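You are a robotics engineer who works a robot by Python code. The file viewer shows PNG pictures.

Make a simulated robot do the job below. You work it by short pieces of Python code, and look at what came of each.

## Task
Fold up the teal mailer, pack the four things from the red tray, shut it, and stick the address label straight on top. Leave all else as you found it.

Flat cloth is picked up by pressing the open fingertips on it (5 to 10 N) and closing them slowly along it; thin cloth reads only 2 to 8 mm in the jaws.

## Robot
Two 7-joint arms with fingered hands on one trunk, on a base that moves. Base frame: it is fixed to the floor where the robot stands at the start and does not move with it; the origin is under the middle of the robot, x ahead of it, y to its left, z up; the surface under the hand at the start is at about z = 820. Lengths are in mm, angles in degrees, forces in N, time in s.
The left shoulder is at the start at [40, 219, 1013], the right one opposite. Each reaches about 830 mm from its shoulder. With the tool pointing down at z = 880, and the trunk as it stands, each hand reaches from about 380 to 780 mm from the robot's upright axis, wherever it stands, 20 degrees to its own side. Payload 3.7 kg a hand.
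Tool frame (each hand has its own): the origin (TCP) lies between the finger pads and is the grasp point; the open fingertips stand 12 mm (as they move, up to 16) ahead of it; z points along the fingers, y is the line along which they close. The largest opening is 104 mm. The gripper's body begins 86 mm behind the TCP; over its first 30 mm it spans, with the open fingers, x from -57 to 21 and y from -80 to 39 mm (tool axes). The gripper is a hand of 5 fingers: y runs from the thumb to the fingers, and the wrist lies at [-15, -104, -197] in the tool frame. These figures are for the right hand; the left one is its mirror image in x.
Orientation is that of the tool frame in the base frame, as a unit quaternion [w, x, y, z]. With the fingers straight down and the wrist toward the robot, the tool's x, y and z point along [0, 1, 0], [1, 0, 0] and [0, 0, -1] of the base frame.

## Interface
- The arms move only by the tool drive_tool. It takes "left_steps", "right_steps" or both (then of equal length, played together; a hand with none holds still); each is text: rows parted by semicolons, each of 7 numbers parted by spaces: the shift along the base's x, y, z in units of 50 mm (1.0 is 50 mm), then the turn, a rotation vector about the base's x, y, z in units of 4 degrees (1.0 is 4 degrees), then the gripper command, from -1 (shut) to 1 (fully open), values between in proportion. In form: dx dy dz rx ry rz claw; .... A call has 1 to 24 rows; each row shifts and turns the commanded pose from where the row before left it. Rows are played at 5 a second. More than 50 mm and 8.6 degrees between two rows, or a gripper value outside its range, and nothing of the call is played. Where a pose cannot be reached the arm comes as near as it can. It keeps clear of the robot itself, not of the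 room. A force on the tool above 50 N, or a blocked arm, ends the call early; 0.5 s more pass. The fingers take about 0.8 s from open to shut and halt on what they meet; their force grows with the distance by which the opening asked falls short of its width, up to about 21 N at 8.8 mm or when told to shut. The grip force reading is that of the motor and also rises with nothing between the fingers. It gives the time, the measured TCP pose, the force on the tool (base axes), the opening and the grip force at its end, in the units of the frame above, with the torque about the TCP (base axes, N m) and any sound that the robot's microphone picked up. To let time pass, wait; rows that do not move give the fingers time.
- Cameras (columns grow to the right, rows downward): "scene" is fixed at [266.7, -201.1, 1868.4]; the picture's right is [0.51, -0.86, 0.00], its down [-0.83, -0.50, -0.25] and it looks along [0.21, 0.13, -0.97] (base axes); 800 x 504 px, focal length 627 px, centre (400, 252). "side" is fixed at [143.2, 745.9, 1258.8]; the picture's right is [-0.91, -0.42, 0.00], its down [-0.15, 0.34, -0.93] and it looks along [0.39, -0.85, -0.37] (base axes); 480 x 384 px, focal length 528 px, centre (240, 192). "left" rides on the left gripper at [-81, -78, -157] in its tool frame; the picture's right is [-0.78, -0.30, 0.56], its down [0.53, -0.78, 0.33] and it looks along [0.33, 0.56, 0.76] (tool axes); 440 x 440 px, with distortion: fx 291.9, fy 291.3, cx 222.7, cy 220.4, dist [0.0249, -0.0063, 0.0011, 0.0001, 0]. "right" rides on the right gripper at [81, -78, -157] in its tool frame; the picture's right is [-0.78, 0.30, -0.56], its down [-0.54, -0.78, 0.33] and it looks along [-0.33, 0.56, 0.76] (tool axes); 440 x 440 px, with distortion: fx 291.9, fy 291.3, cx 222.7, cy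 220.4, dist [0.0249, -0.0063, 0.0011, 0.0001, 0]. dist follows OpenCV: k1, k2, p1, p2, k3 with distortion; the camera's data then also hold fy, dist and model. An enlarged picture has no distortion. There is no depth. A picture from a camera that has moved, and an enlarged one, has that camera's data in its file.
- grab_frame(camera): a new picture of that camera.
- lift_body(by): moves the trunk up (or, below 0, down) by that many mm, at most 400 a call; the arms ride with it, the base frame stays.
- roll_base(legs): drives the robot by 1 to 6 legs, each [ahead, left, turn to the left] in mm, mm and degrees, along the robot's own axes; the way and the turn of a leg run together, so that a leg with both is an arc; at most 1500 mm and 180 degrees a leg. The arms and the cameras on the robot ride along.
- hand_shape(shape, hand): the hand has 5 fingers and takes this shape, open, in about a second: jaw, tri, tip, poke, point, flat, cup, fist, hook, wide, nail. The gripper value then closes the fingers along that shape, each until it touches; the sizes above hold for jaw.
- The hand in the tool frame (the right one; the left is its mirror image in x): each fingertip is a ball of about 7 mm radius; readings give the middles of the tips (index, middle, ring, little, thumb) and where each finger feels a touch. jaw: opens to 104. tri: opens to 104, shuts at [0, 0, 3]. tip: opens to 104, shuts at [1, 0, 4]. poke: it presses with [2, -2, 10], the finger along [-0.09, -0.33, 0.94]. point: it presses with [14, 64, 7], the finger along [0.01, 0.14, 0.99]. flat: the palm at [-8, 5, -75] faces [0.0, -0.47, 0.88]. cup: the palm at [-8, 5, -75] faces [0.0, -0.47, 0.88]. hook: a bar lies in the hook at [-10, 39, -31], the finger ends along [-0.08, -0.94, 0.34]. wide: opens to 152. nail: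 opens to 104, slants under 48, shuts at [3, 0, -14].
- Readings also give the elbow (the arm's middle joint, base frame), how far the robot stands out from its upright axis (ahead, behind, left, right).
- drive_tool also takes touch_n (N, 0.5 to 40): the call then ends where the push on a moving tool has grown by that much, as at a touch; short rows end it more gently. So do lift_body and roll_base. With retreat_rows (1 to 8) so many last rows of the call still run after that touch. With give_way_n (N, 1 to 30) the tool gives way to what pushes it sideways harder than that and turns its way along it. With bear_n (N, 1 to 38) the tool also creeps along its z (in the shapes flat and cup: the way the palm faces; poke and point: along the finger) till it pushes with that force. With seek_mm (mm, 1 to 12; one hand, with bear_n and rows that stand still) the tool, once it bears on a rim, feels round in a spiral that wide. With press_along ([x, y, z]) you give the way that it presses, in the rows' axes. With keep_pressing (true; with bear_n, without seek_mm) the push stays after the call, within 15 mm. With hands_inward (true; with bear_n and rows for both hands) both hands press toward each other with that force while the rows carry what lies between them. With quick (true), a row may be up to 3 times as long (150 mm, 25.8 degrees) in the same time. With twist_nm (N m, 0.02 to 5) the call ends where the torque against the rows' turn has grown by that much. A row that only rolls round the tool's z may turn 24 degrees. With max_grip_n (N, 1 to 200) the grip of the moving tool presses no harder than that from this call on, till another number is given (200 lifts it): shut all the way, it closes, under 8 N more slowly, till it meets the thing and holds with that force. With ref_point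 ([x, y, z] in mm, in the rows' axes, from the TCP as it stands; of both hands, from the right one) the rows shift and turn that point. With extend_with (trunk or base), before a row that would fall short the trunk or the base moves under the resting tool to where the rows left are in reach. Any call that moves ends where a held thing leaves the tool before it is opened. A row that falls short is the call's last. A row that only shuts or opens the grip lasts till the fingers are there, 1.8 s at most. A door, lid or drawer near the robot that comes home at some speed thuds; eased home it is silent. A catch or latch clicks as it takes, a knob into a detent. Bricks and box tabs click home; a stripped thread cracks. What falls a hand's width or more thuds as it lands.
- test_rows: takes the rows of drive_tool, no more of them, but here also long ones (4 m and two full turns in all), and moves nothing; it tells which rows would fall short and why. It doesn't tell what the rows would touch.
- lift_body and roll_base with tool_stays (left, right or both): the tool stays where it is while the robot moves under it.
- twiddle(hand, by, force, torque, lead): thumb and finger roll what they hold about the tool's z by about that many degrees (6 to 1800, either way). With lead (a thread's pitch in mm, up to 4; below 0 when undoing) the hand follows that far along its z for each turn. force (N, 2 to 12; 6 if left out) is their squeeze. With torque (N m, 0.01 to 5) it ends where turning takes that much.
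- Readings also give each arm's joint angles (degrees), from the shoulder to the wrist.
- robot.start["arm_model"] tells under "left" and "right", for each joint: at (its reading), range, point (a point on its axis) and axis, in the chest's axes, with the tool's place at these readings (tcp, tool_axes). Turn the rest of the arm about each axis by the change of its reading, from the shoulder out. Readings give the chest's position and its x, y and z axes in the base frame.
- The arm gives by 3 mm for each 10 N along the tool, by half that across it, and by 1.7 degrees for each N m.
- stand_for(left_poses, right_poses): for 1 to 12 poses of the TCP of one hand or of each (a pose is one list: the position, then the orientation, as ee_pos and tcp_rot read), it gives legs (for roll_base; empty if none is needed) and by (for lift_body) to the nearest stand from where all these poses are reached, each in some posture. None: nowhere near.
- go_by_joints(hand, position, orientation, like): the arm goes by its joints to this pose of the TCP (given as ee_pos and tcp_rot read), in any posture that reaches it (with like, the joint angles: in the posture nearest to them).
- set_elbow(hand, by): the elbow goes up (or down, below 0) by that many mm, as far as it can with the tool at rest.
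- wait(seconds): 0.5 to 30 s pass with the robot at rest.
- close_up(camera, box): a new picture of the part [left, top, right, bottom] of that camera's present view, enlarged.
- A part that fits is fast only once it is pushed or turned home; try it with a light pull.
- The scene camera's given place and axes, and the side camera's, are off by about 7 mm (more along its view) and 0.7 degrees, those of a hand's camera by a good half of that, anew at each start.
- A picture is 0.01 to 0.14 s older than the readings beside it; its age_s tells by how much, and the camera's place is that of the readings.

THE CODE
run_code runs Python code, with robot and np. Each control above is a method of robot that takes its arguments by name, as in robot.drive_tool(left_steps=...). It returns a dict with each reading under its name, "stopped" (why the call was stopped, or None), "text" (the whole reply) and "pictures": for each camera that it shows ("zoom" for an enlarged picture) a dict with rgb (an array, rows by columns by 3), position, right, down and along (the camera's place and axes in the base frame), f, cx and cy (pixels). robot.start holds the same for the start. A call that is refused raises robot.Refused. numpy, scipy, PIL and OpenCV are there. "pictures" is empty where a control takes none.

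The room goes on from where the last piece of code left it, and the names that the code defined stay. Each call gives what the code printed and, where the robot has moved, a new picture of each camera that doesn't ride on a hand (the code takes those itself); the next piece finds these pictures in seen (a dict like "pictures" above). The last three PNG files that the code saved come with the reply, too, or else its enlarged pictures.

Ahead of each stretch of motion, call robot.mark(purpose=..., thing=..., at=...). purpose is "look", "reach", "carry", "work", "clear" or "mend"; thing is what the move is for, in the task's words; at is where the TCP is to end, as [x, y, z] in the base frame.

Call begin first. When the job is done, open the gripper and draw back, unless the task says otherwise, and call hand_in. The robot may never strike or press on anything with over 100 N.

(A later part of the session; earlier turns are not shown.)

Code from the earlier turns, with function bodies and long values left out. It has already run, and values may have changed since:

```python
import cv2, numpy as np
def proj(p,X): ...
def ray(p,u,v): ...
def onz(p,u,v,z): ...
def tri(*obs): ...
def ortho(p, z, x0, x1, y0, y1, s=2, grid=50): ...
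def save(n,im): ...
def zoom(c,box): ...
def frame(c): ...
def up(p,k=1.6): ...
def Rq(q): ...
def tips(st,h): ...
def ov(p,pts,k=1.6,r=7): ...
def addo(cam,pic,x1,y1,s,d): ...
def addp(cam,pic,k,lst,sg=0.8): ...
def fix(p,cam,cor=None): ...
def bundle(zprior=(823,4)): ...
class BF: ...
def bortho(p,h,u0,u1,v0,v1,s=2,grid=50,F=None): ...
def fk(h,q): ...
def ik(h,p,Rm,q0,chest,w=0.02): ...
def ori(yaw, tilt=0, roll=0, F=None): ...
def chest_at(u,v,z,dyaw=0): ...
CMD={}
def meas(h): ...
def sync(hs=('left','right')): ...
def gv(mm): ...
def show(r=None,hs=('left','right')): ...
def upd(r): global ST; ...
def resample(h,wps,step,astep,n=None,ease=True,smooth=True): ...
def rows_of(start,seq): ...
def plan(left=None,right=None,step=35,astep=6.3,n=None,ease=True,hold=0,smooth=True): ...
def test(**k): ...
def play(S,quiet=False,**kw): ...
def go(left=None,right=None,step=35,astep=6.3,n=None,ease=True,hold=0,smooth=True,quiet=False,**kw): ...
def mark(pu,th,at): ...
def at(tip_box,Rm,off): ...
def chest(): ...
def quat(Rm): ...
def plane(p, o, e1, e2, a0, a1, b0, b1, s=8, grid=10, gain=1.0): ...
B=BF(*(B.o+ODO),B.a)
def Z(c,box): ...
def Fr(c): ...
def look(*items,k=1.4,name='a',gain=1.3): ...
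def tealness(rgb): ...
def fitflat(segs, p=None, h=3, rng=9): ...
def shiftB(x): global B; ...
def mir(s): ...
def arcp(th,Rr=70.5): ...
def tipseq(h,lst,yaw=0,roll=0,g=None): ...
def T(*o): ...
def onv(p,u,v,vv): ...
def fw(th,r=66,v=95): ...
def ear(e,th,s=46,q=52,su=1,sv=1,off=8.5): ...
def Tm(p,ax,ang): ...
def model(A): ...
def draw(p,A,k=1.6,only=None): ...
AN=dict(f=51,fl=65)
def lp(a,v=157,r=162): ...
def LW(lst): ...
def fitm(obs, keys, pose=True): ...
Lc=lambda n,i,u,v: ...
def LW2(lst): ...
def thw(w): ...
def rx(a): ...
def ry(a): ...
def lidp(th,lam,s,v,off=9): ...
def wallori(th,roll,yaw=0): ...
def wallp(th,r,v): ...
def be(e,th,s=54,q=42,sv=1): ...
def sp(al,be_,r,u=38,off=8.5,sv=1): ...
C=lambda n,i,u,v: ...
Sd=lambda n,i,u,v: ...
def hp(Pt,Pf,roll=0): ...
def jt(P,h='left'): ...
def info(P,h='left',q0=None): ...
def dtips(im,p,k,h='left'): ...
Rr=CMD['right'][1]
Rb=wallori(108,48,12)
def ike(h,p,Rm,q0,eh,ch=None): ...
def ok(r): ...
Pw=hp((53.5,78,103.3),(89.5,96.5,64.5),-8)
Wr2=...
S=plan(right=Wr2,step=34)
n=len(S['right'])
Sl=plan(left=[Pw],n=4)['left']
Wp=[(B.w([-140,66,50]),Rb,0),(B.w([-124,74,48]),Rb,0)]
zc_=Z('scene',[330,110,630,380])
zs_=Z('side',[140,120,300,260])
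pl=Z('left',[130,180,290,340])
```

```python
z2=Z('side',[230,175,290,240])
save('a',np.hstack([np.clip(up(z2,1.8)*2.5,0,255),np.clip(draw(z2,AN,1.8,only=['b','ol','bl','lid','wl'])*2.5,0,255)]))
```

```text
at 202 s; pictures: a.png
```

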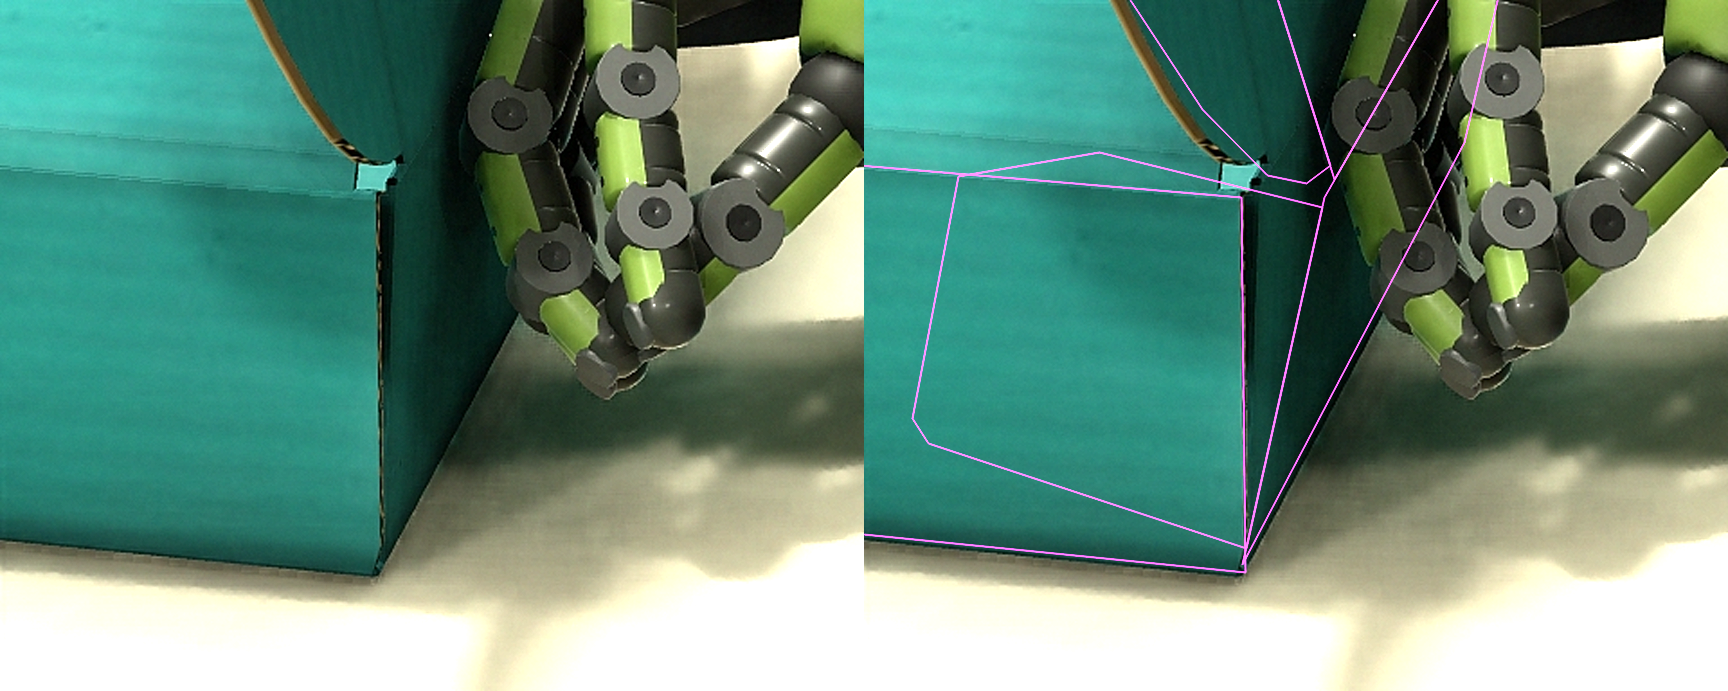

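```python
AN.update(b=89,lid=17)
Wl=[hp((55,82,100),(89,98,62),-8),hp((53,80,87),(88,98,55),-6),hp((51,79,78),(87,98,50),-4)]
for P in Wl: info(P)
mark('work','left side wall of the mailer',Wl[-1][0])
S=plan(left=Wl,n=10,hold=2);Sr=plan(right=[(CMD['right'][0]+B.R@[3.5,1,0],None)],n=4)['right'];S['right']=Sr+[Sr[-1]]*8
r=ok(play(S));print([l for l in r['text'].split('\n') if 'sound' in l or 'heard' in l or 'click' in l])
zc_=Z('scene',[330,110,630,380]);zs_=Z('side',[140,120,300,260])
AN.update(f=87,ol=90,sl=55,il=50)
save('a',np.clip(draw(zc_,AN,1.8)*1.3,0,255));save('b',np.clip(draw(zs_,AN,2.4)*1.5,0,255))
pl=Fr('left');save('c',np.clip(up(pl,1.8)*1.6,0,255))
```

```text
w 39 [[92, 93, 62], [83, 107, 60], [77, 123, 61], [77, 142, 70], [55, 82, 100], [114, 157, 293], [156, 66, 256]] q [92, 9, -85, 38, 97, -93, 63] e 0.0 elb [-144.  295.  271.]
w 37 [[91, 93, 55], [82, 107, 53], [76, 123, 54], [75, 142, 65], [53, 80, 87], [93, 141, 290], [140, 53, 250]] q [92, 12, -88, 48, 93, -90, 71] e 0.0 elb [-145.  311.  272.]
w 35 [[90, 93, 50], [81, 107, 49], [75, 123, 50], [74, 141, 62], [51, 79, 78], [79, 127, 286], [128, 41, 244]] q [93, 12, -89, 53, 90, -89, 74] e 0.0 elb [-146.  315.  274.]
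t 204.4 stopped None {'left_mean force': [3.23, 2.03, 4.27], 'left_touch': [None, [13.7, 22.5, 8.5], [22.3, 19.7, 1.9], None, [1.7, -22.7, 8.1]], 'right_mean force': [-3.1, -1.67, -0.45], 'right_touch': [None, [-16.1, 42.8, -30.2], [-34.3, 37.7, -34.9], None, None]}
  left tcp [70.5 91.  67.7] err [0.1 1.5 1.2] F [3.1 2.1 3. ] w 34.3 gf 1.1 elbow [-148.  317.  276.] q [ 93.  13. -89.  54.  90. -89.  74.]
    tips [[88.6, 93.3, 52.1], [81.8, 109.3, 49.0], [72.5, 123.4, 54.1], [71.5, 140.3, 62.7], [51.7, 79.3, 78.7]]
  right tcp [-115.5   82.5   49.3] err [-0.6 -0.4  1.3] F [-3.3 -1.5  0. ] w 0.2 gf 21.7 elbow [-424. -219.  -46.] q [  9.  13. -24. 130.  37. -61.  35.]
    tips [[-116.7, 87.1, 49.9], [-106.0, 79.9, 39.8], [-103.6, 66.4, 31.5], [-96.1, 48.5, 28.9], [-111.0, 80.1, 46.1]]
[]
at 204 s; pictures: scene, side, a.png, b.png, c.png
```

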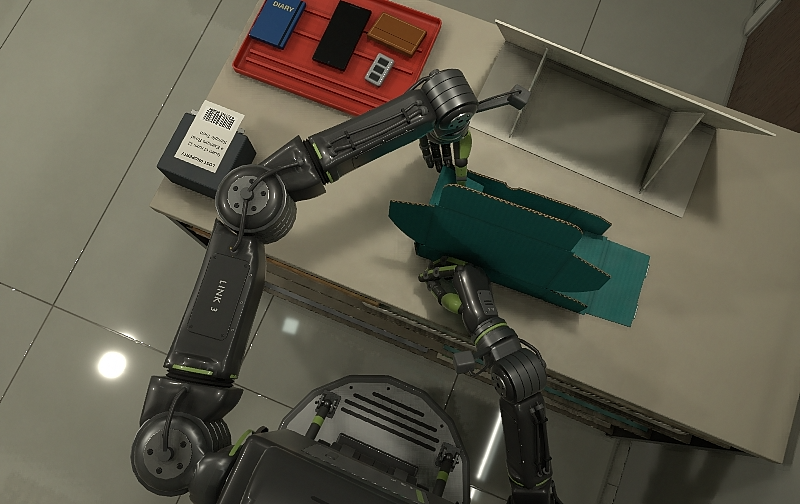

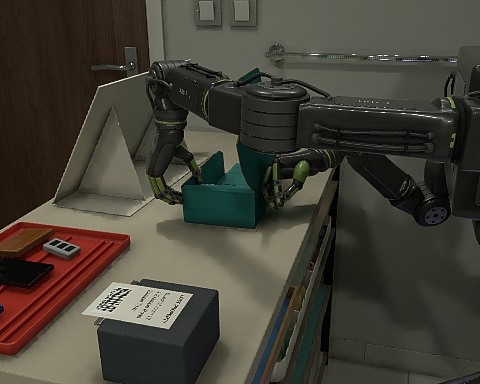

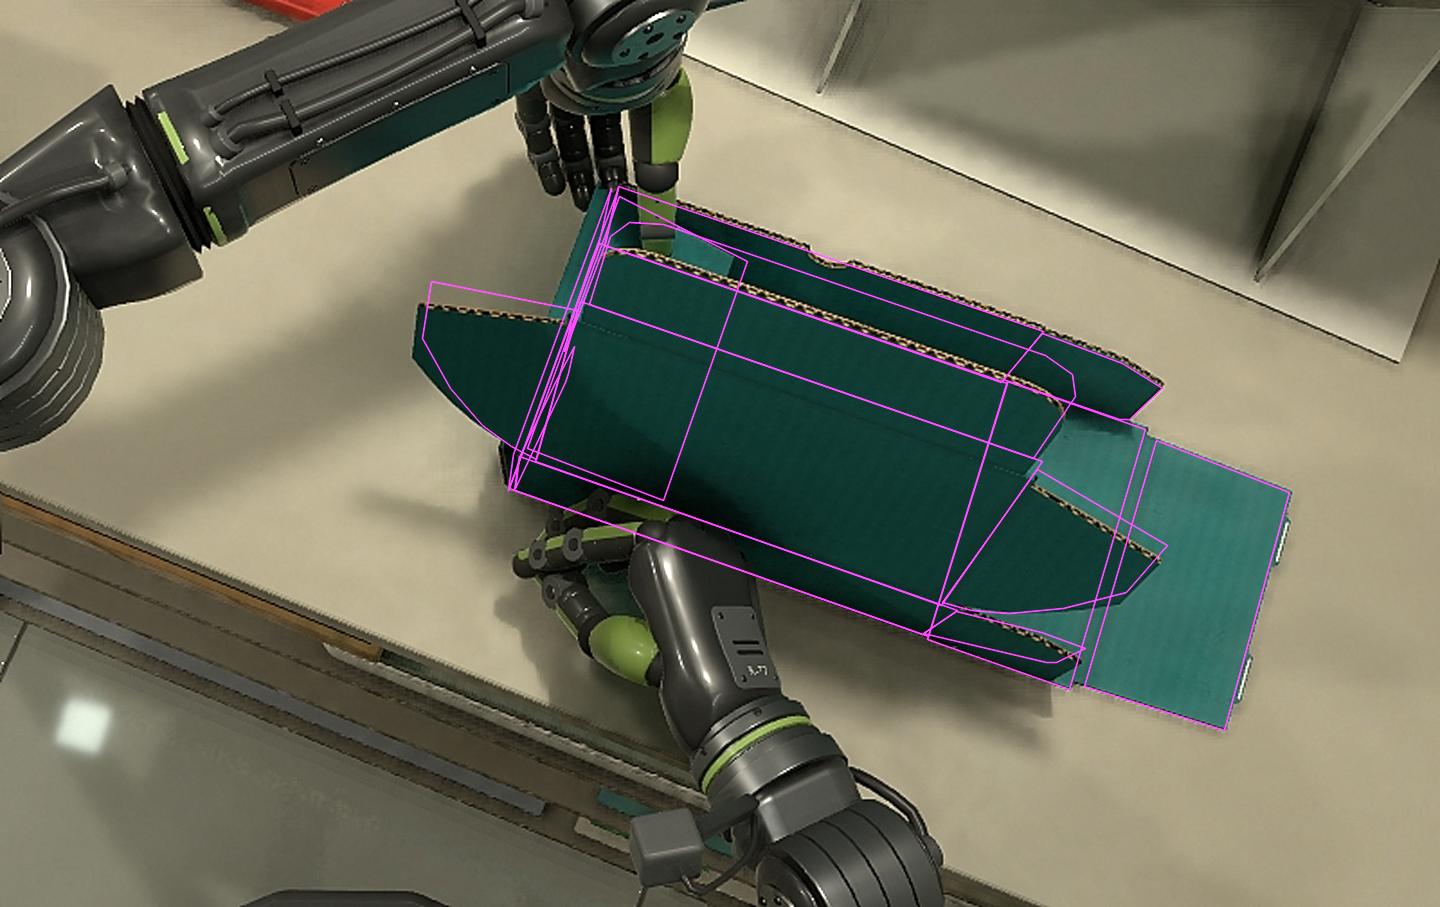

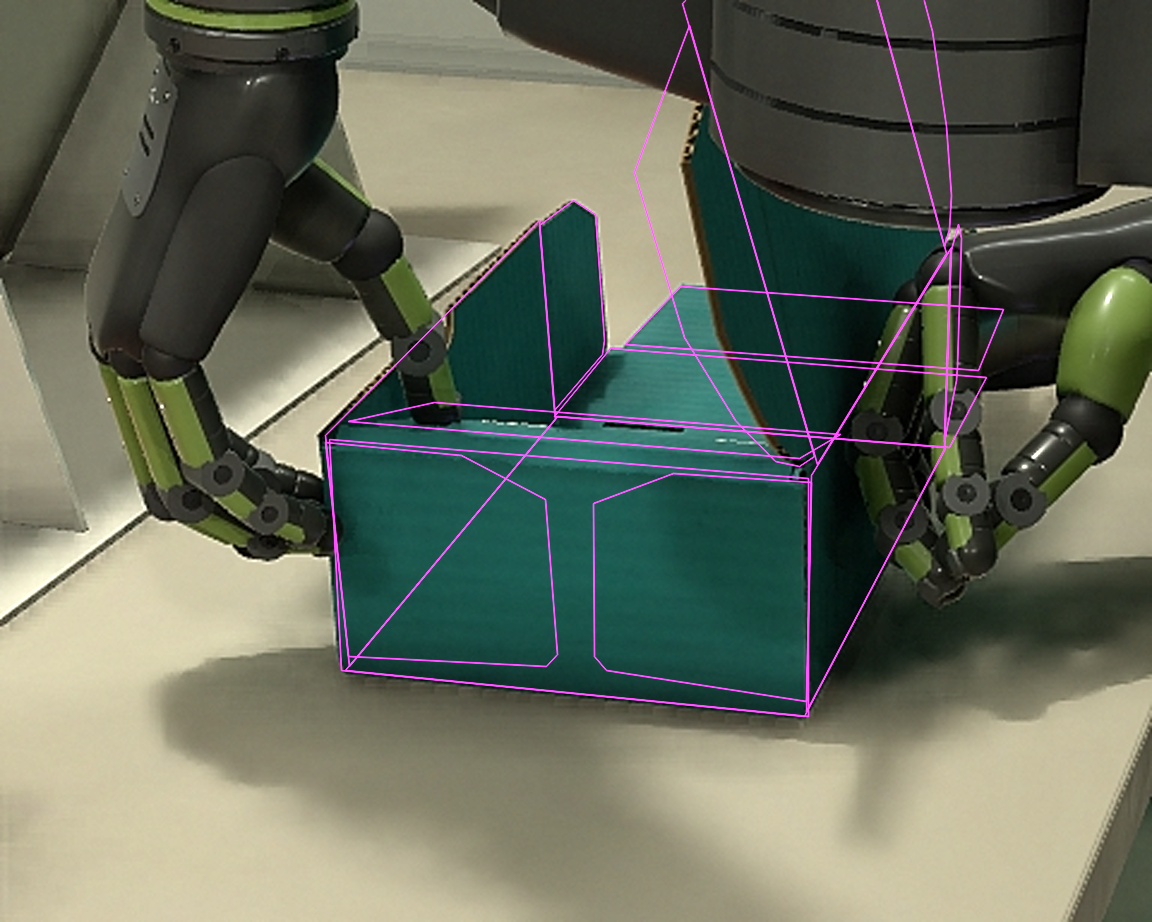

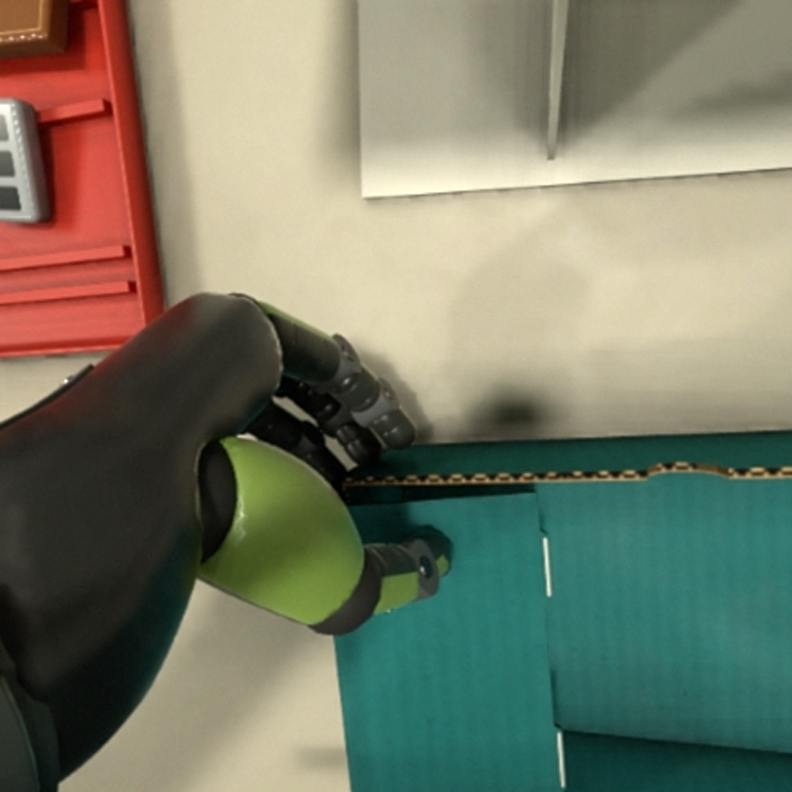

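```python
Wl=[hp((49.5,79,74),(90,109,48),-2),hp((48,78,69),(84,119,45),0),hp((44,77,61),(68,125,40),5),hp((40,82,52),(55,123,35),8)]
for P in Wl: info(P)
mark('work','left side wall of the mailer',Wl[-1][0])
r=ok(go(left=Wl,n=12,hold=2));show(hs=['right']);print([l for l in r['text'].split('\n') if 'sound' in l or 'heard' in l or 'click' in l])
zc_=Z('scene',[330,110,630,380]);zs_=Z('side',[140,120,300,260])
AN.update(f=87,ol=90,sl=80,il=72)
save('a',np.clip(draw(zc_,AN,1.8)*1.3,0,255));save('b',np.clip(draw(zs_,AN,2.4)*1.5,0,255))
pl=Fr('left');save('c',np.clip(up(pl,1.8)*1.6,0,255))
```

```text
w 43 [[93, 104, 48], [83, 117, 47], [75, 132, 49], [70, 149, 63], [50, 79, 74], [56, 111, 286], [119, 37, 241]] q [94, 14, -92, 61, 84, -89, 88] e 0.0 elb [-147.  323.  280.]
w 46 [[88, 115, 45], [75, 126, 44], [65, 139, 47], [56, 153, 61], [48, 78, 69], [45, 97, 282], [122, 40, 235]] q [95, 13, -94, 63, 82, -92, 102] e 0.0 elb [-147.  319.  283.]
w 44 [[73, 122, 39], [58, 130, 40], [45, 140, 45], [35, 151, 60], [44, 77, 61], [48, 79, 275], [133, 43, 221]] q [95, 9, -96, 60, 84, -99, 113] e 0.0 elb [-145.  300.  283.]
w 33 [[60, 121, 34], [45, 127, 36], [31, 135, 41], [20, 145, 57], [40, 82, 52], [51, 75, 268], [137, 49, 209]] q [94, 8, -96, 58, 86, -101, 117] e 0.0 elb [-145.  293.  279.]
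t 207.7 stopped None {'left_mean force': [1.52, 0.03, 1.39], 'left_touch': [[-7.4, 17.5, 5.4], None, None, None, [0.9, -14.3, 3.0]], 'right_mean force': [-1.84, -0.91, 0.01], 'right_touch': [None, [-16.1, 43.3, -30.2], [-34.5, 37.6, -34.0], None, None]}
  left tcp [ 49.4 103.1  46.2] err [ 1.2 -0.3 -0.1] F [ 1.2 -0.2  1.8] w 30.1 gf 4.4 elbow [-146.  295.  281.] q [  94.    8.  -96.   58.   86. -101.  118.]
    tips [[61.3, 119.1, 33.7], [45.3, 124.4, 36.7], [30.3, 131.2, 43.3], [19.4, 141.1, 55.1], [43.0, 84.0, 52.1]]
t 207.7 stopped None {'left_mean force': [1.52, 0.03, 1.39], 'left_touch': [[-7.4, 17.5, 5.4], None, None, None, [0.9, -14.3, 3.0]], 'right_mean force': [-1.84, -0.91, 0.01], 'right_touch': [None, [-16.1, 43.3, -30.2], [-34.5, 37.6, -34.0], None, None]}
  right tcp [-114.4   82.3   48.3] err [ 0.5 -0.6  0.3] F [-2.   0.5 -0.8] w 0.2 gf 20.8 elbow [-422. -220.  -44.] q [  9.  13. -24. 129.  38. -61.  34.]
    tips [[-115.7, 86.9, 48.9], [-104.9, 79.7, 38.8], [-101.9, 66.4, 30.6], [-94.9, 48.4, 27.9], [-109.9, 79.9, 45.1]]
[]
at 208 s; pictures: scene, side, a.png, b.png, c.png
```

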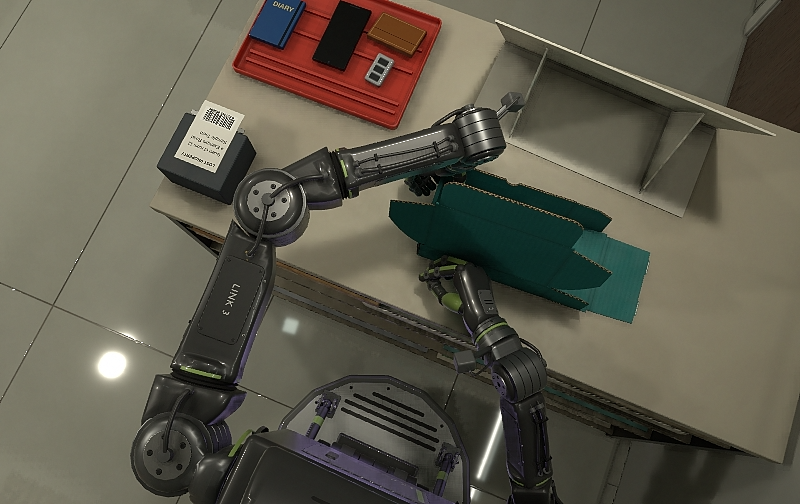

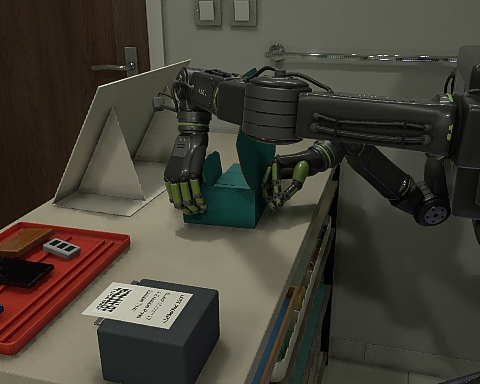

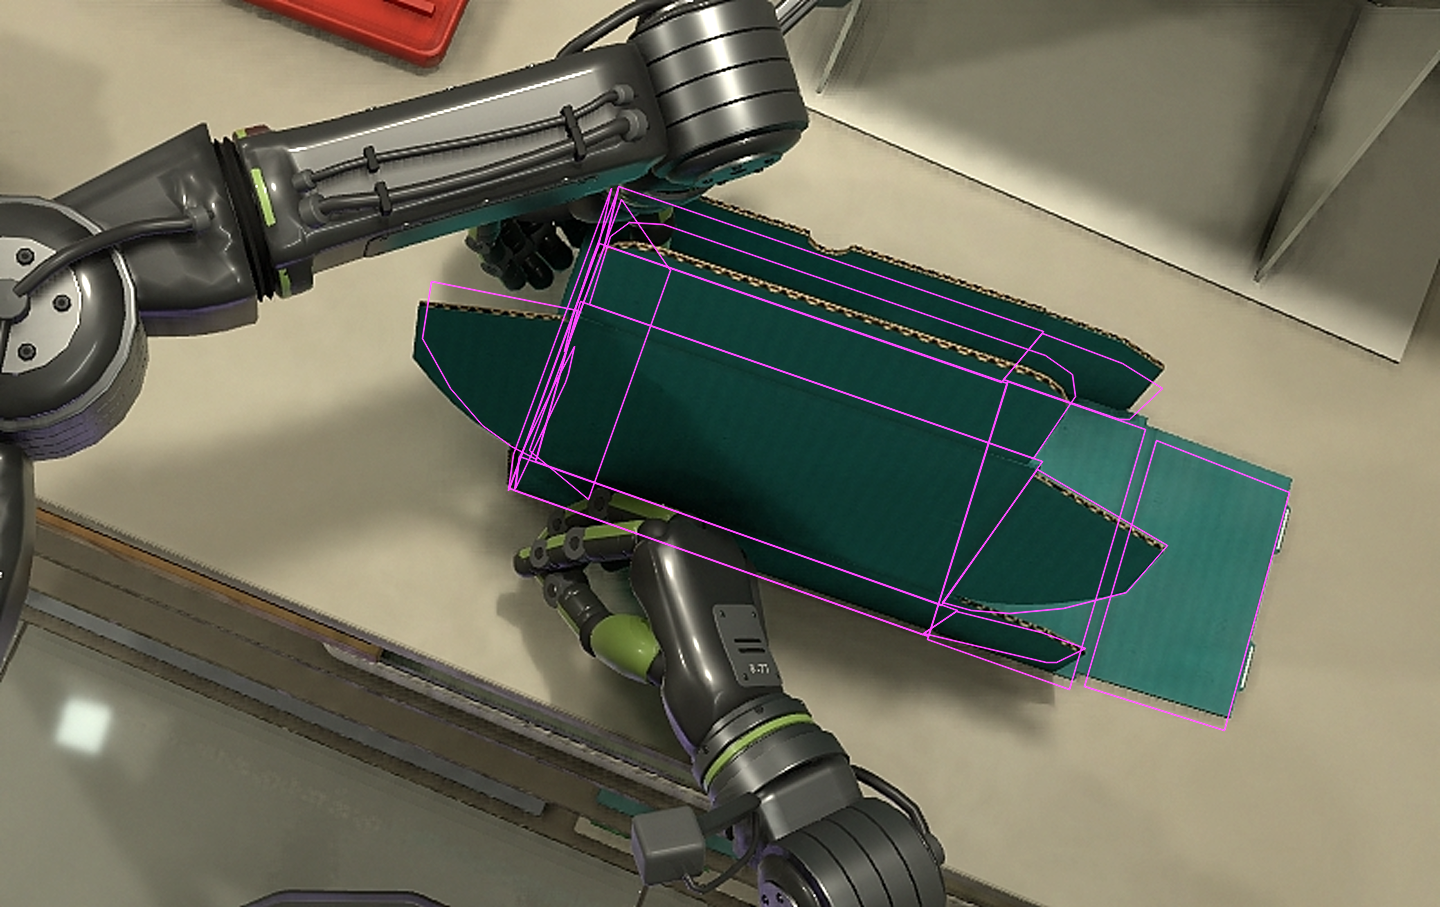

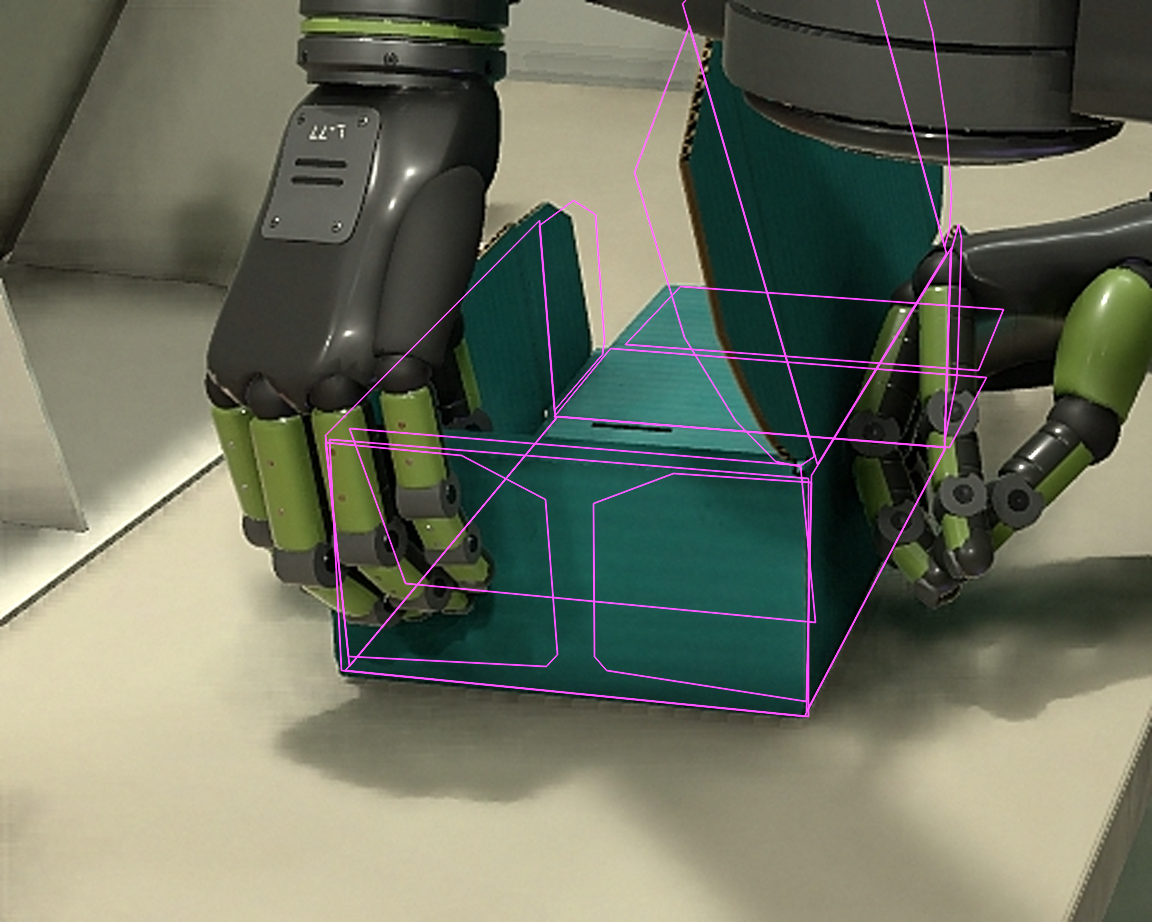

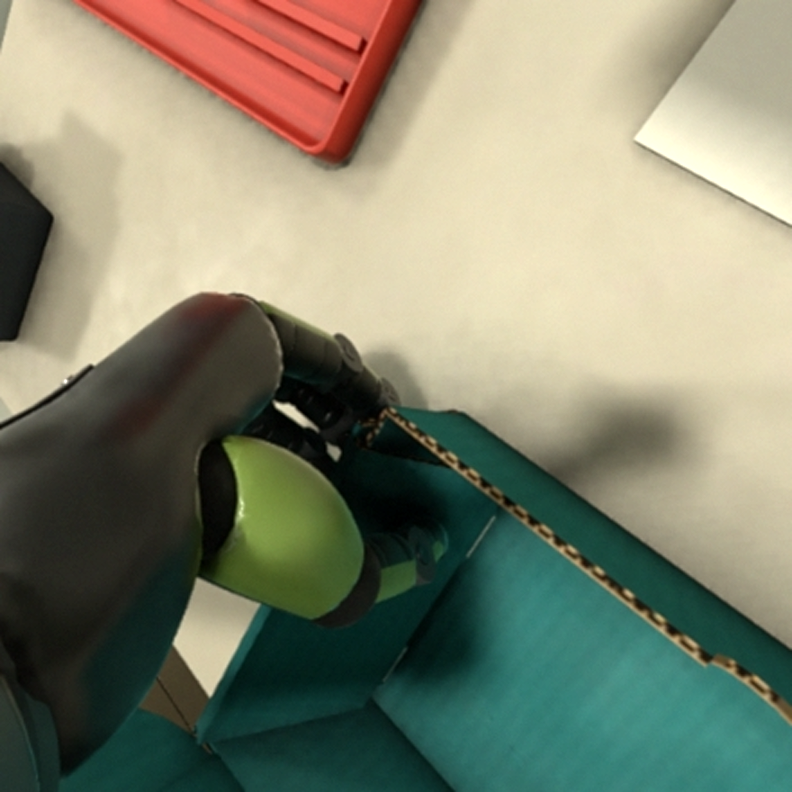

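```python
def snd(r): print('sound:',[l for l in r['text'].split('\n') if any(w in l for w in('sound','heard','click','microphone'))])
Wl=[hp((38,90,45),(47,121.5,33),9),hp((37,96,41),(43,119,33),10),hp((37,99,38),(41.5,116,32),10)]
for P in Wl: info(P)
r=ok(go(left=Wl,n=7,hold=3));show(hs=['right']);snd(r)
pl=Fr('left');save('c',np.clip(up(pl,1.8)*1.8,0,255))
zs_=Z('side',[140,120,300,260]);save('b',np.clip(up(zs_,2)*1.8,0,255))
```

```text
w 21 [[52, 119, 32], [36, 125, 34], [22, 132, 39], [11, 140, 56], [38, 90, 45], [50, 73, 262], [137, 55, 202]] q [94, 8, -96, 58, 86, -103, 121] e 0.0 elb [-144.  292.  277.]
w 11 [[49, 117, 32], [32, 122, 34], [18, 129, 40], [7, 137, 57], [37, 96, 41], [50, 69, 259], [137, 53, 198]] q [93, 7, -97, 57, 86, -104, 122] e 0.0 elb [-144.  287.  276.]
w 5 [[47, 114, 31], [31, 119, 33], [17, 126, 39], [6, 134, 56], [37, 99, 38], [50, 70, 257], [136, 53, 196]] q [93, 7, -97, 57, 86, -104, 122] e 0.0 elb [-144.  289.  275.]
t 209.8 stopped None {'left_mean force': [7.53, -0.93, 11.09], 'left_touch': [[-8.3, 16.0, 5.2], [8.9, 9.2, 3.3], None, None, [-0.4, -8.5, 1.3]], 'right_mean force': [-2.59, -0.35, 0.09], 'right_touch': [None, [-15.0, 43.0, -29.1], None, None, None]}
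  left tcp [ 41.8 106.8  42.8] err [ 1.8 -1.5  5. ] F [ 6.7 -1.7 10.3] w 22.7 gf 21.0 elbow [-148.  290.  278.] q [  94.    8.  -96.   58.   86. -104.  122.]
    tips [[51.8, 122.2, 31.5], [34.7, 122.9, 37.8], [19.8, 129.2, 41.8], [8.3, 139.2, 55.4], [40.1, 94.2, 46.2]]
t 209.8 stopped None {'left_mean force': [7.53, -0.93, 11.09], 'left_touch': [[-8.3, 16.0, 5.2], [8.9, 9.2, 3.3], None, None, [-0.4, -8.5, 1.3]], 'right_mean force': [-2.59, -0.35, 0.09], 'right_touch': [None, [-15.0, 43.0, -29.1], None, None, None]}
  right tcp [-114.8   82.    48.2] err [ 0.  -0.8  0.2] F [-2.   0.5 -0.1] w 0.2 gf 21.4 elbow [-423. -220.  -46.] q [  9.  13. -24. 129.  38. -61.  34.]
    tips [[-116.1, 86.6, 48.8], [-105.3, 79.6, 38.7], [-102.4, 66.3, 30.5], [-95.3, 48.2, 27.8], [-110.3, 79.7, 45.0]]
sound: []
at 210 s; pictures: scene, side, c.png, b.png
```

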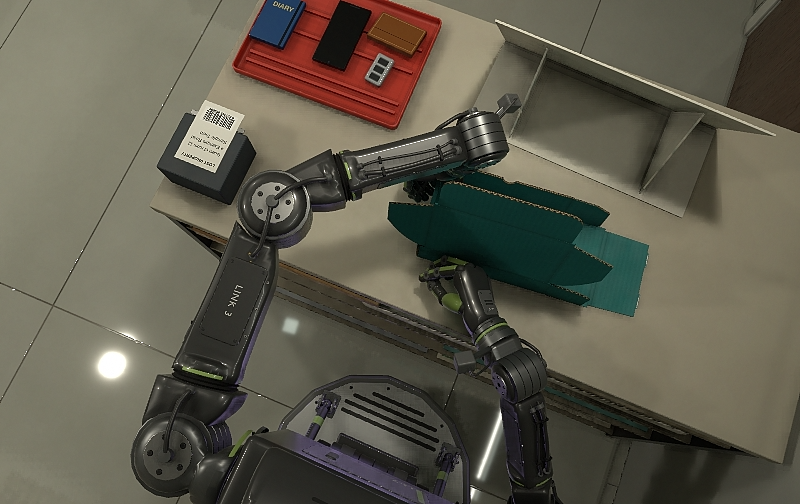

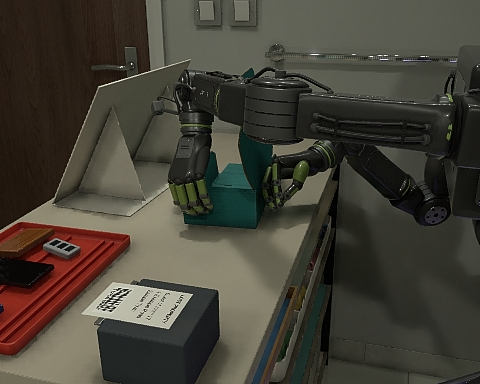

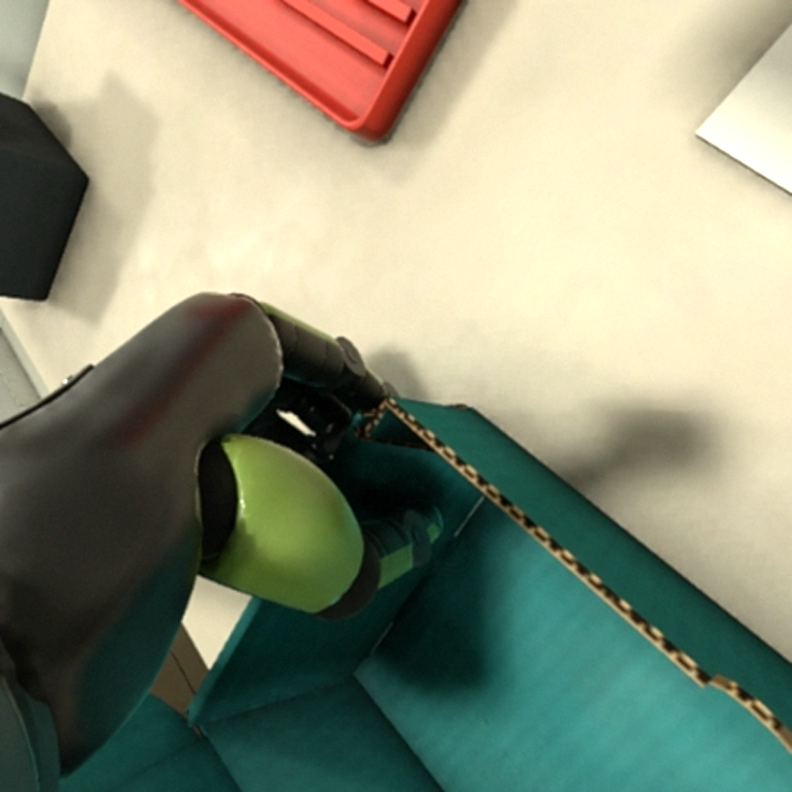

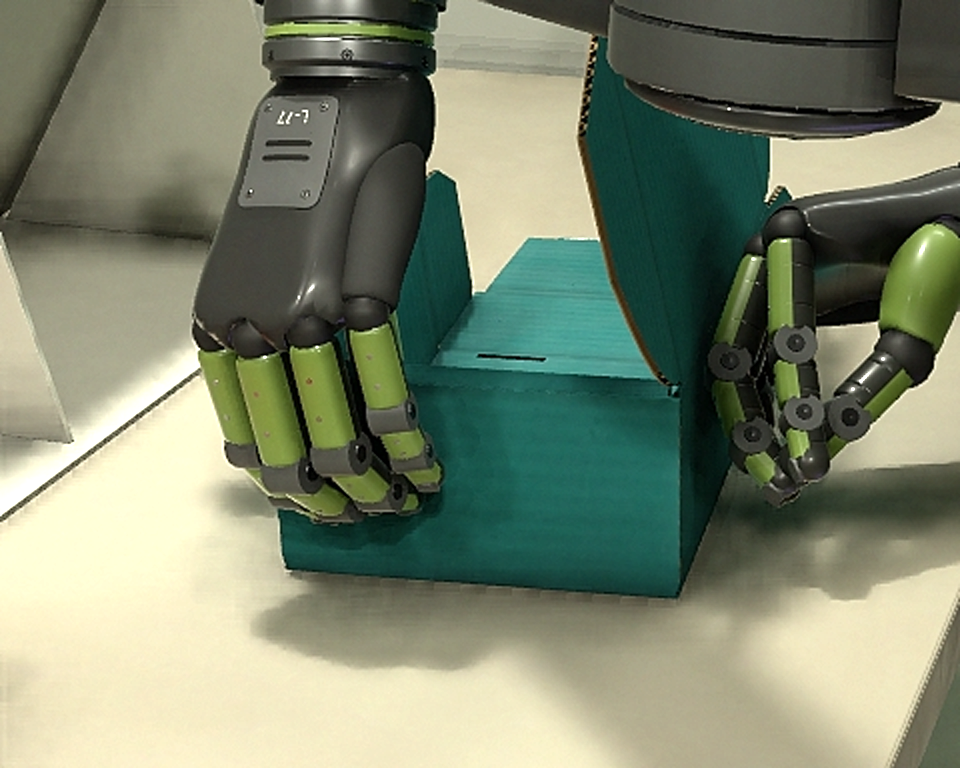

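```python
pl=Z('left',[190,205,290,305]);p2=Z('left',[90,290,270,440]);zs_=Z('side',[140,120,300,260]);zc_=Z('scene',[330,110,680,380])
save('a',np.hstack([np.clip(255*(up(pl,2)/255.)**.55*1.3,0,255),np.clip(255*(up(p2,2)/255.)**.55*1.3,0,255)]))
save('b',np.clip(draw(zc_,AN,1.8)*1.5,0,255));save('c',np.clip(draw(zs_,AN,2.4)*1.8,0,255))
```

```text
at 210 s; pictures: a.png, b.png, c.png
```

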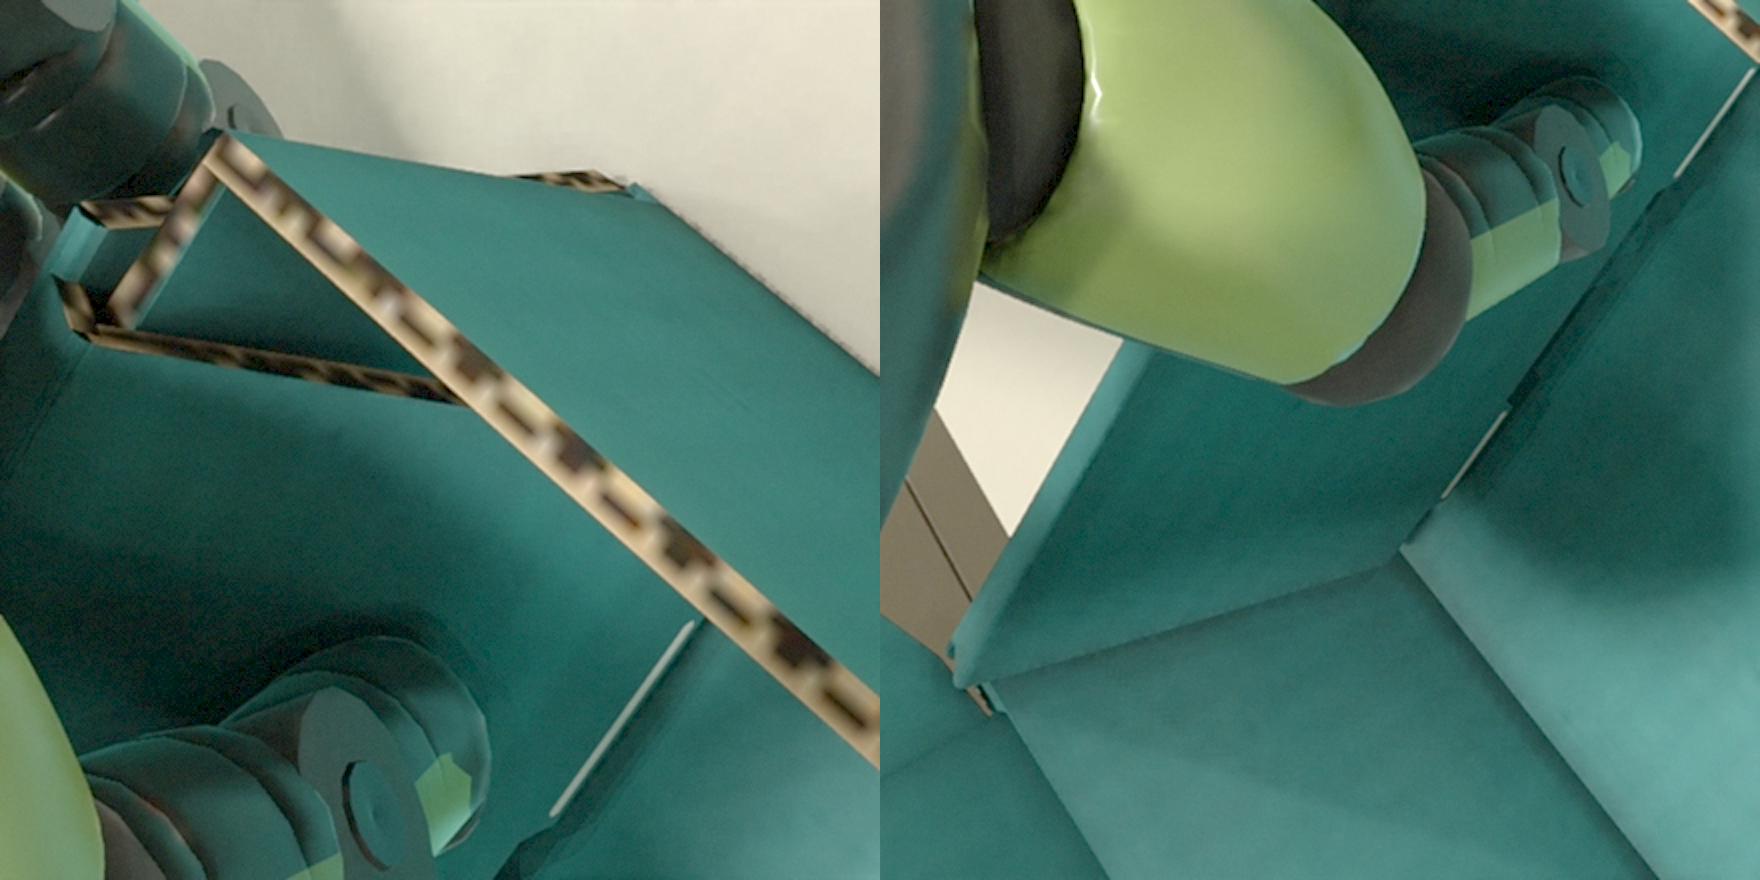

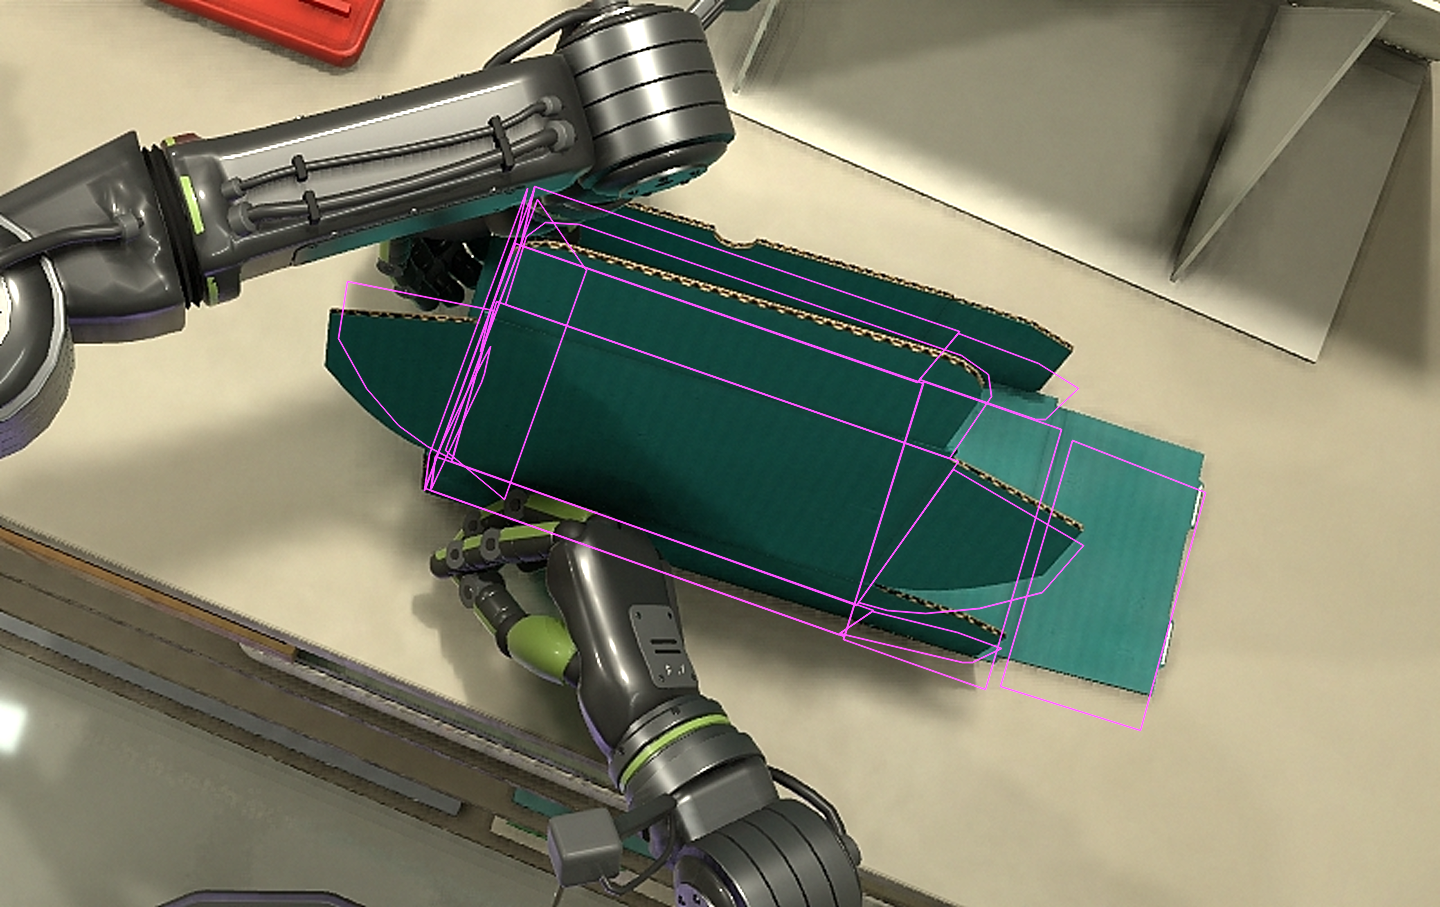

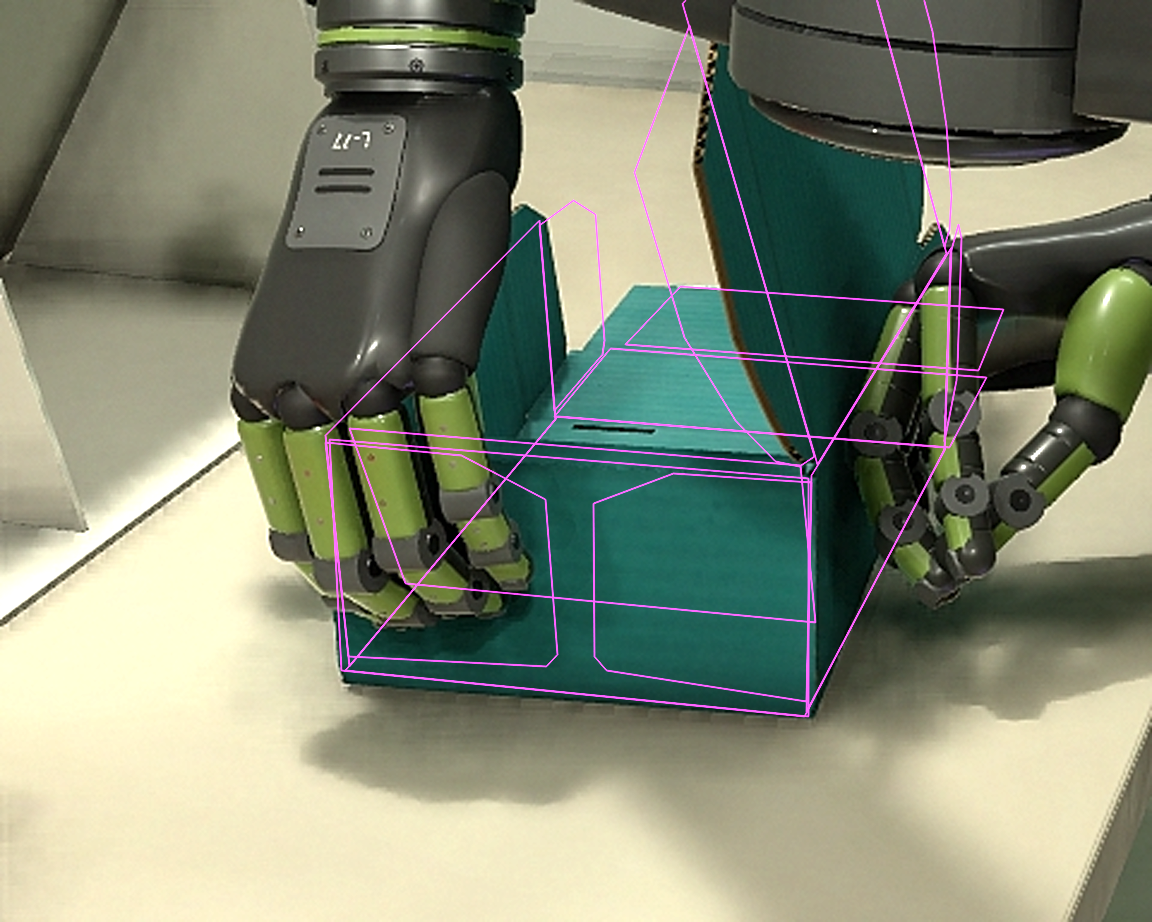

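```python
fitm([Sd('ol',0,345,683),Sd('ol',3,814,717),Sd('ol',2,812,477),C('ir',2,1150,694),C('ir',1,1203,455),C('fr',3,1073,347)],['f','ol'])
show(hs=['left'])
p0,R0_=CMD['left']
r=ok(go(left=[(p0+B.R@[3.5,0,7.5],None)],n=3,hold=3));snd(r)
```

```text
shift [4.3 3.  3.1] {'f': 80.6, 'ol': 89.7} res [-1.6, -1.1, 0.2, -0.6, 0.8, 0.3, -0.0, 0.3, -0.8, -0.3, 0.3, 0.1]
t 209.8 stopped None {'left_mean force': [7.53, -0.93, 11.09], 'left_touch': [[-8.3, 16.0, 5.2], [8.9, 9.2, 3.3], None, None, [-0.4, -8.5, 1.3]], 'right_mean force': [-2.59, -0.35, 0.09], 'right_touch': [None, [-15.0, 43.0, -29.1], None, None, None]}
  left tcp [ 43.  101.7  42.8] err [ 1.7 -1.6  5. ] F [ 6.6 -2.1 10.3] w 22.7 gf 21.0 elbow [-137.  295.  278.] q [  94.    8.  -96.   58.   86. -104.  122.]
    tips [[53.8, 116.5, 31.5], [36.8, 118.1, 37.8], [22.3, 125.3, 41.8], [11.3, 135.8, 55.4], [40.7, 89.1, 46.2]]
t 211.7 stopped None {'left_mean force': [1.25, -0.04, 0.1], 'left_touch': [[-8.6, 15.3, 5.2], [7.5, 10.4, 5.8], None, None, [-0.4, -8.9, 2.8]], 'right_mean force': [-1.62, -0.08, 0.22], 'right_touch': [None, [-15.9, 42.4, -29.1], None, None, None]}
  left tcp [ 44.1 105.   44. ] err [-0.7  1.8 -1.3] F [ 1.7 -0.6  0. ] w 20.7 gf 21.2 elbow [-136.  294.  281.] q [  94.    8.  -96.   57.   86. -105.  122.]
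    tips [[54.8, 119.8, 32.7], [38.8, 120.4, 39.9], [22.3, 125.8, 44.2], [12.2, 137.0, 57.0], [41.3, 90.2, 46.4]]
sound: []
at 212 s; pictures: scene, side
```

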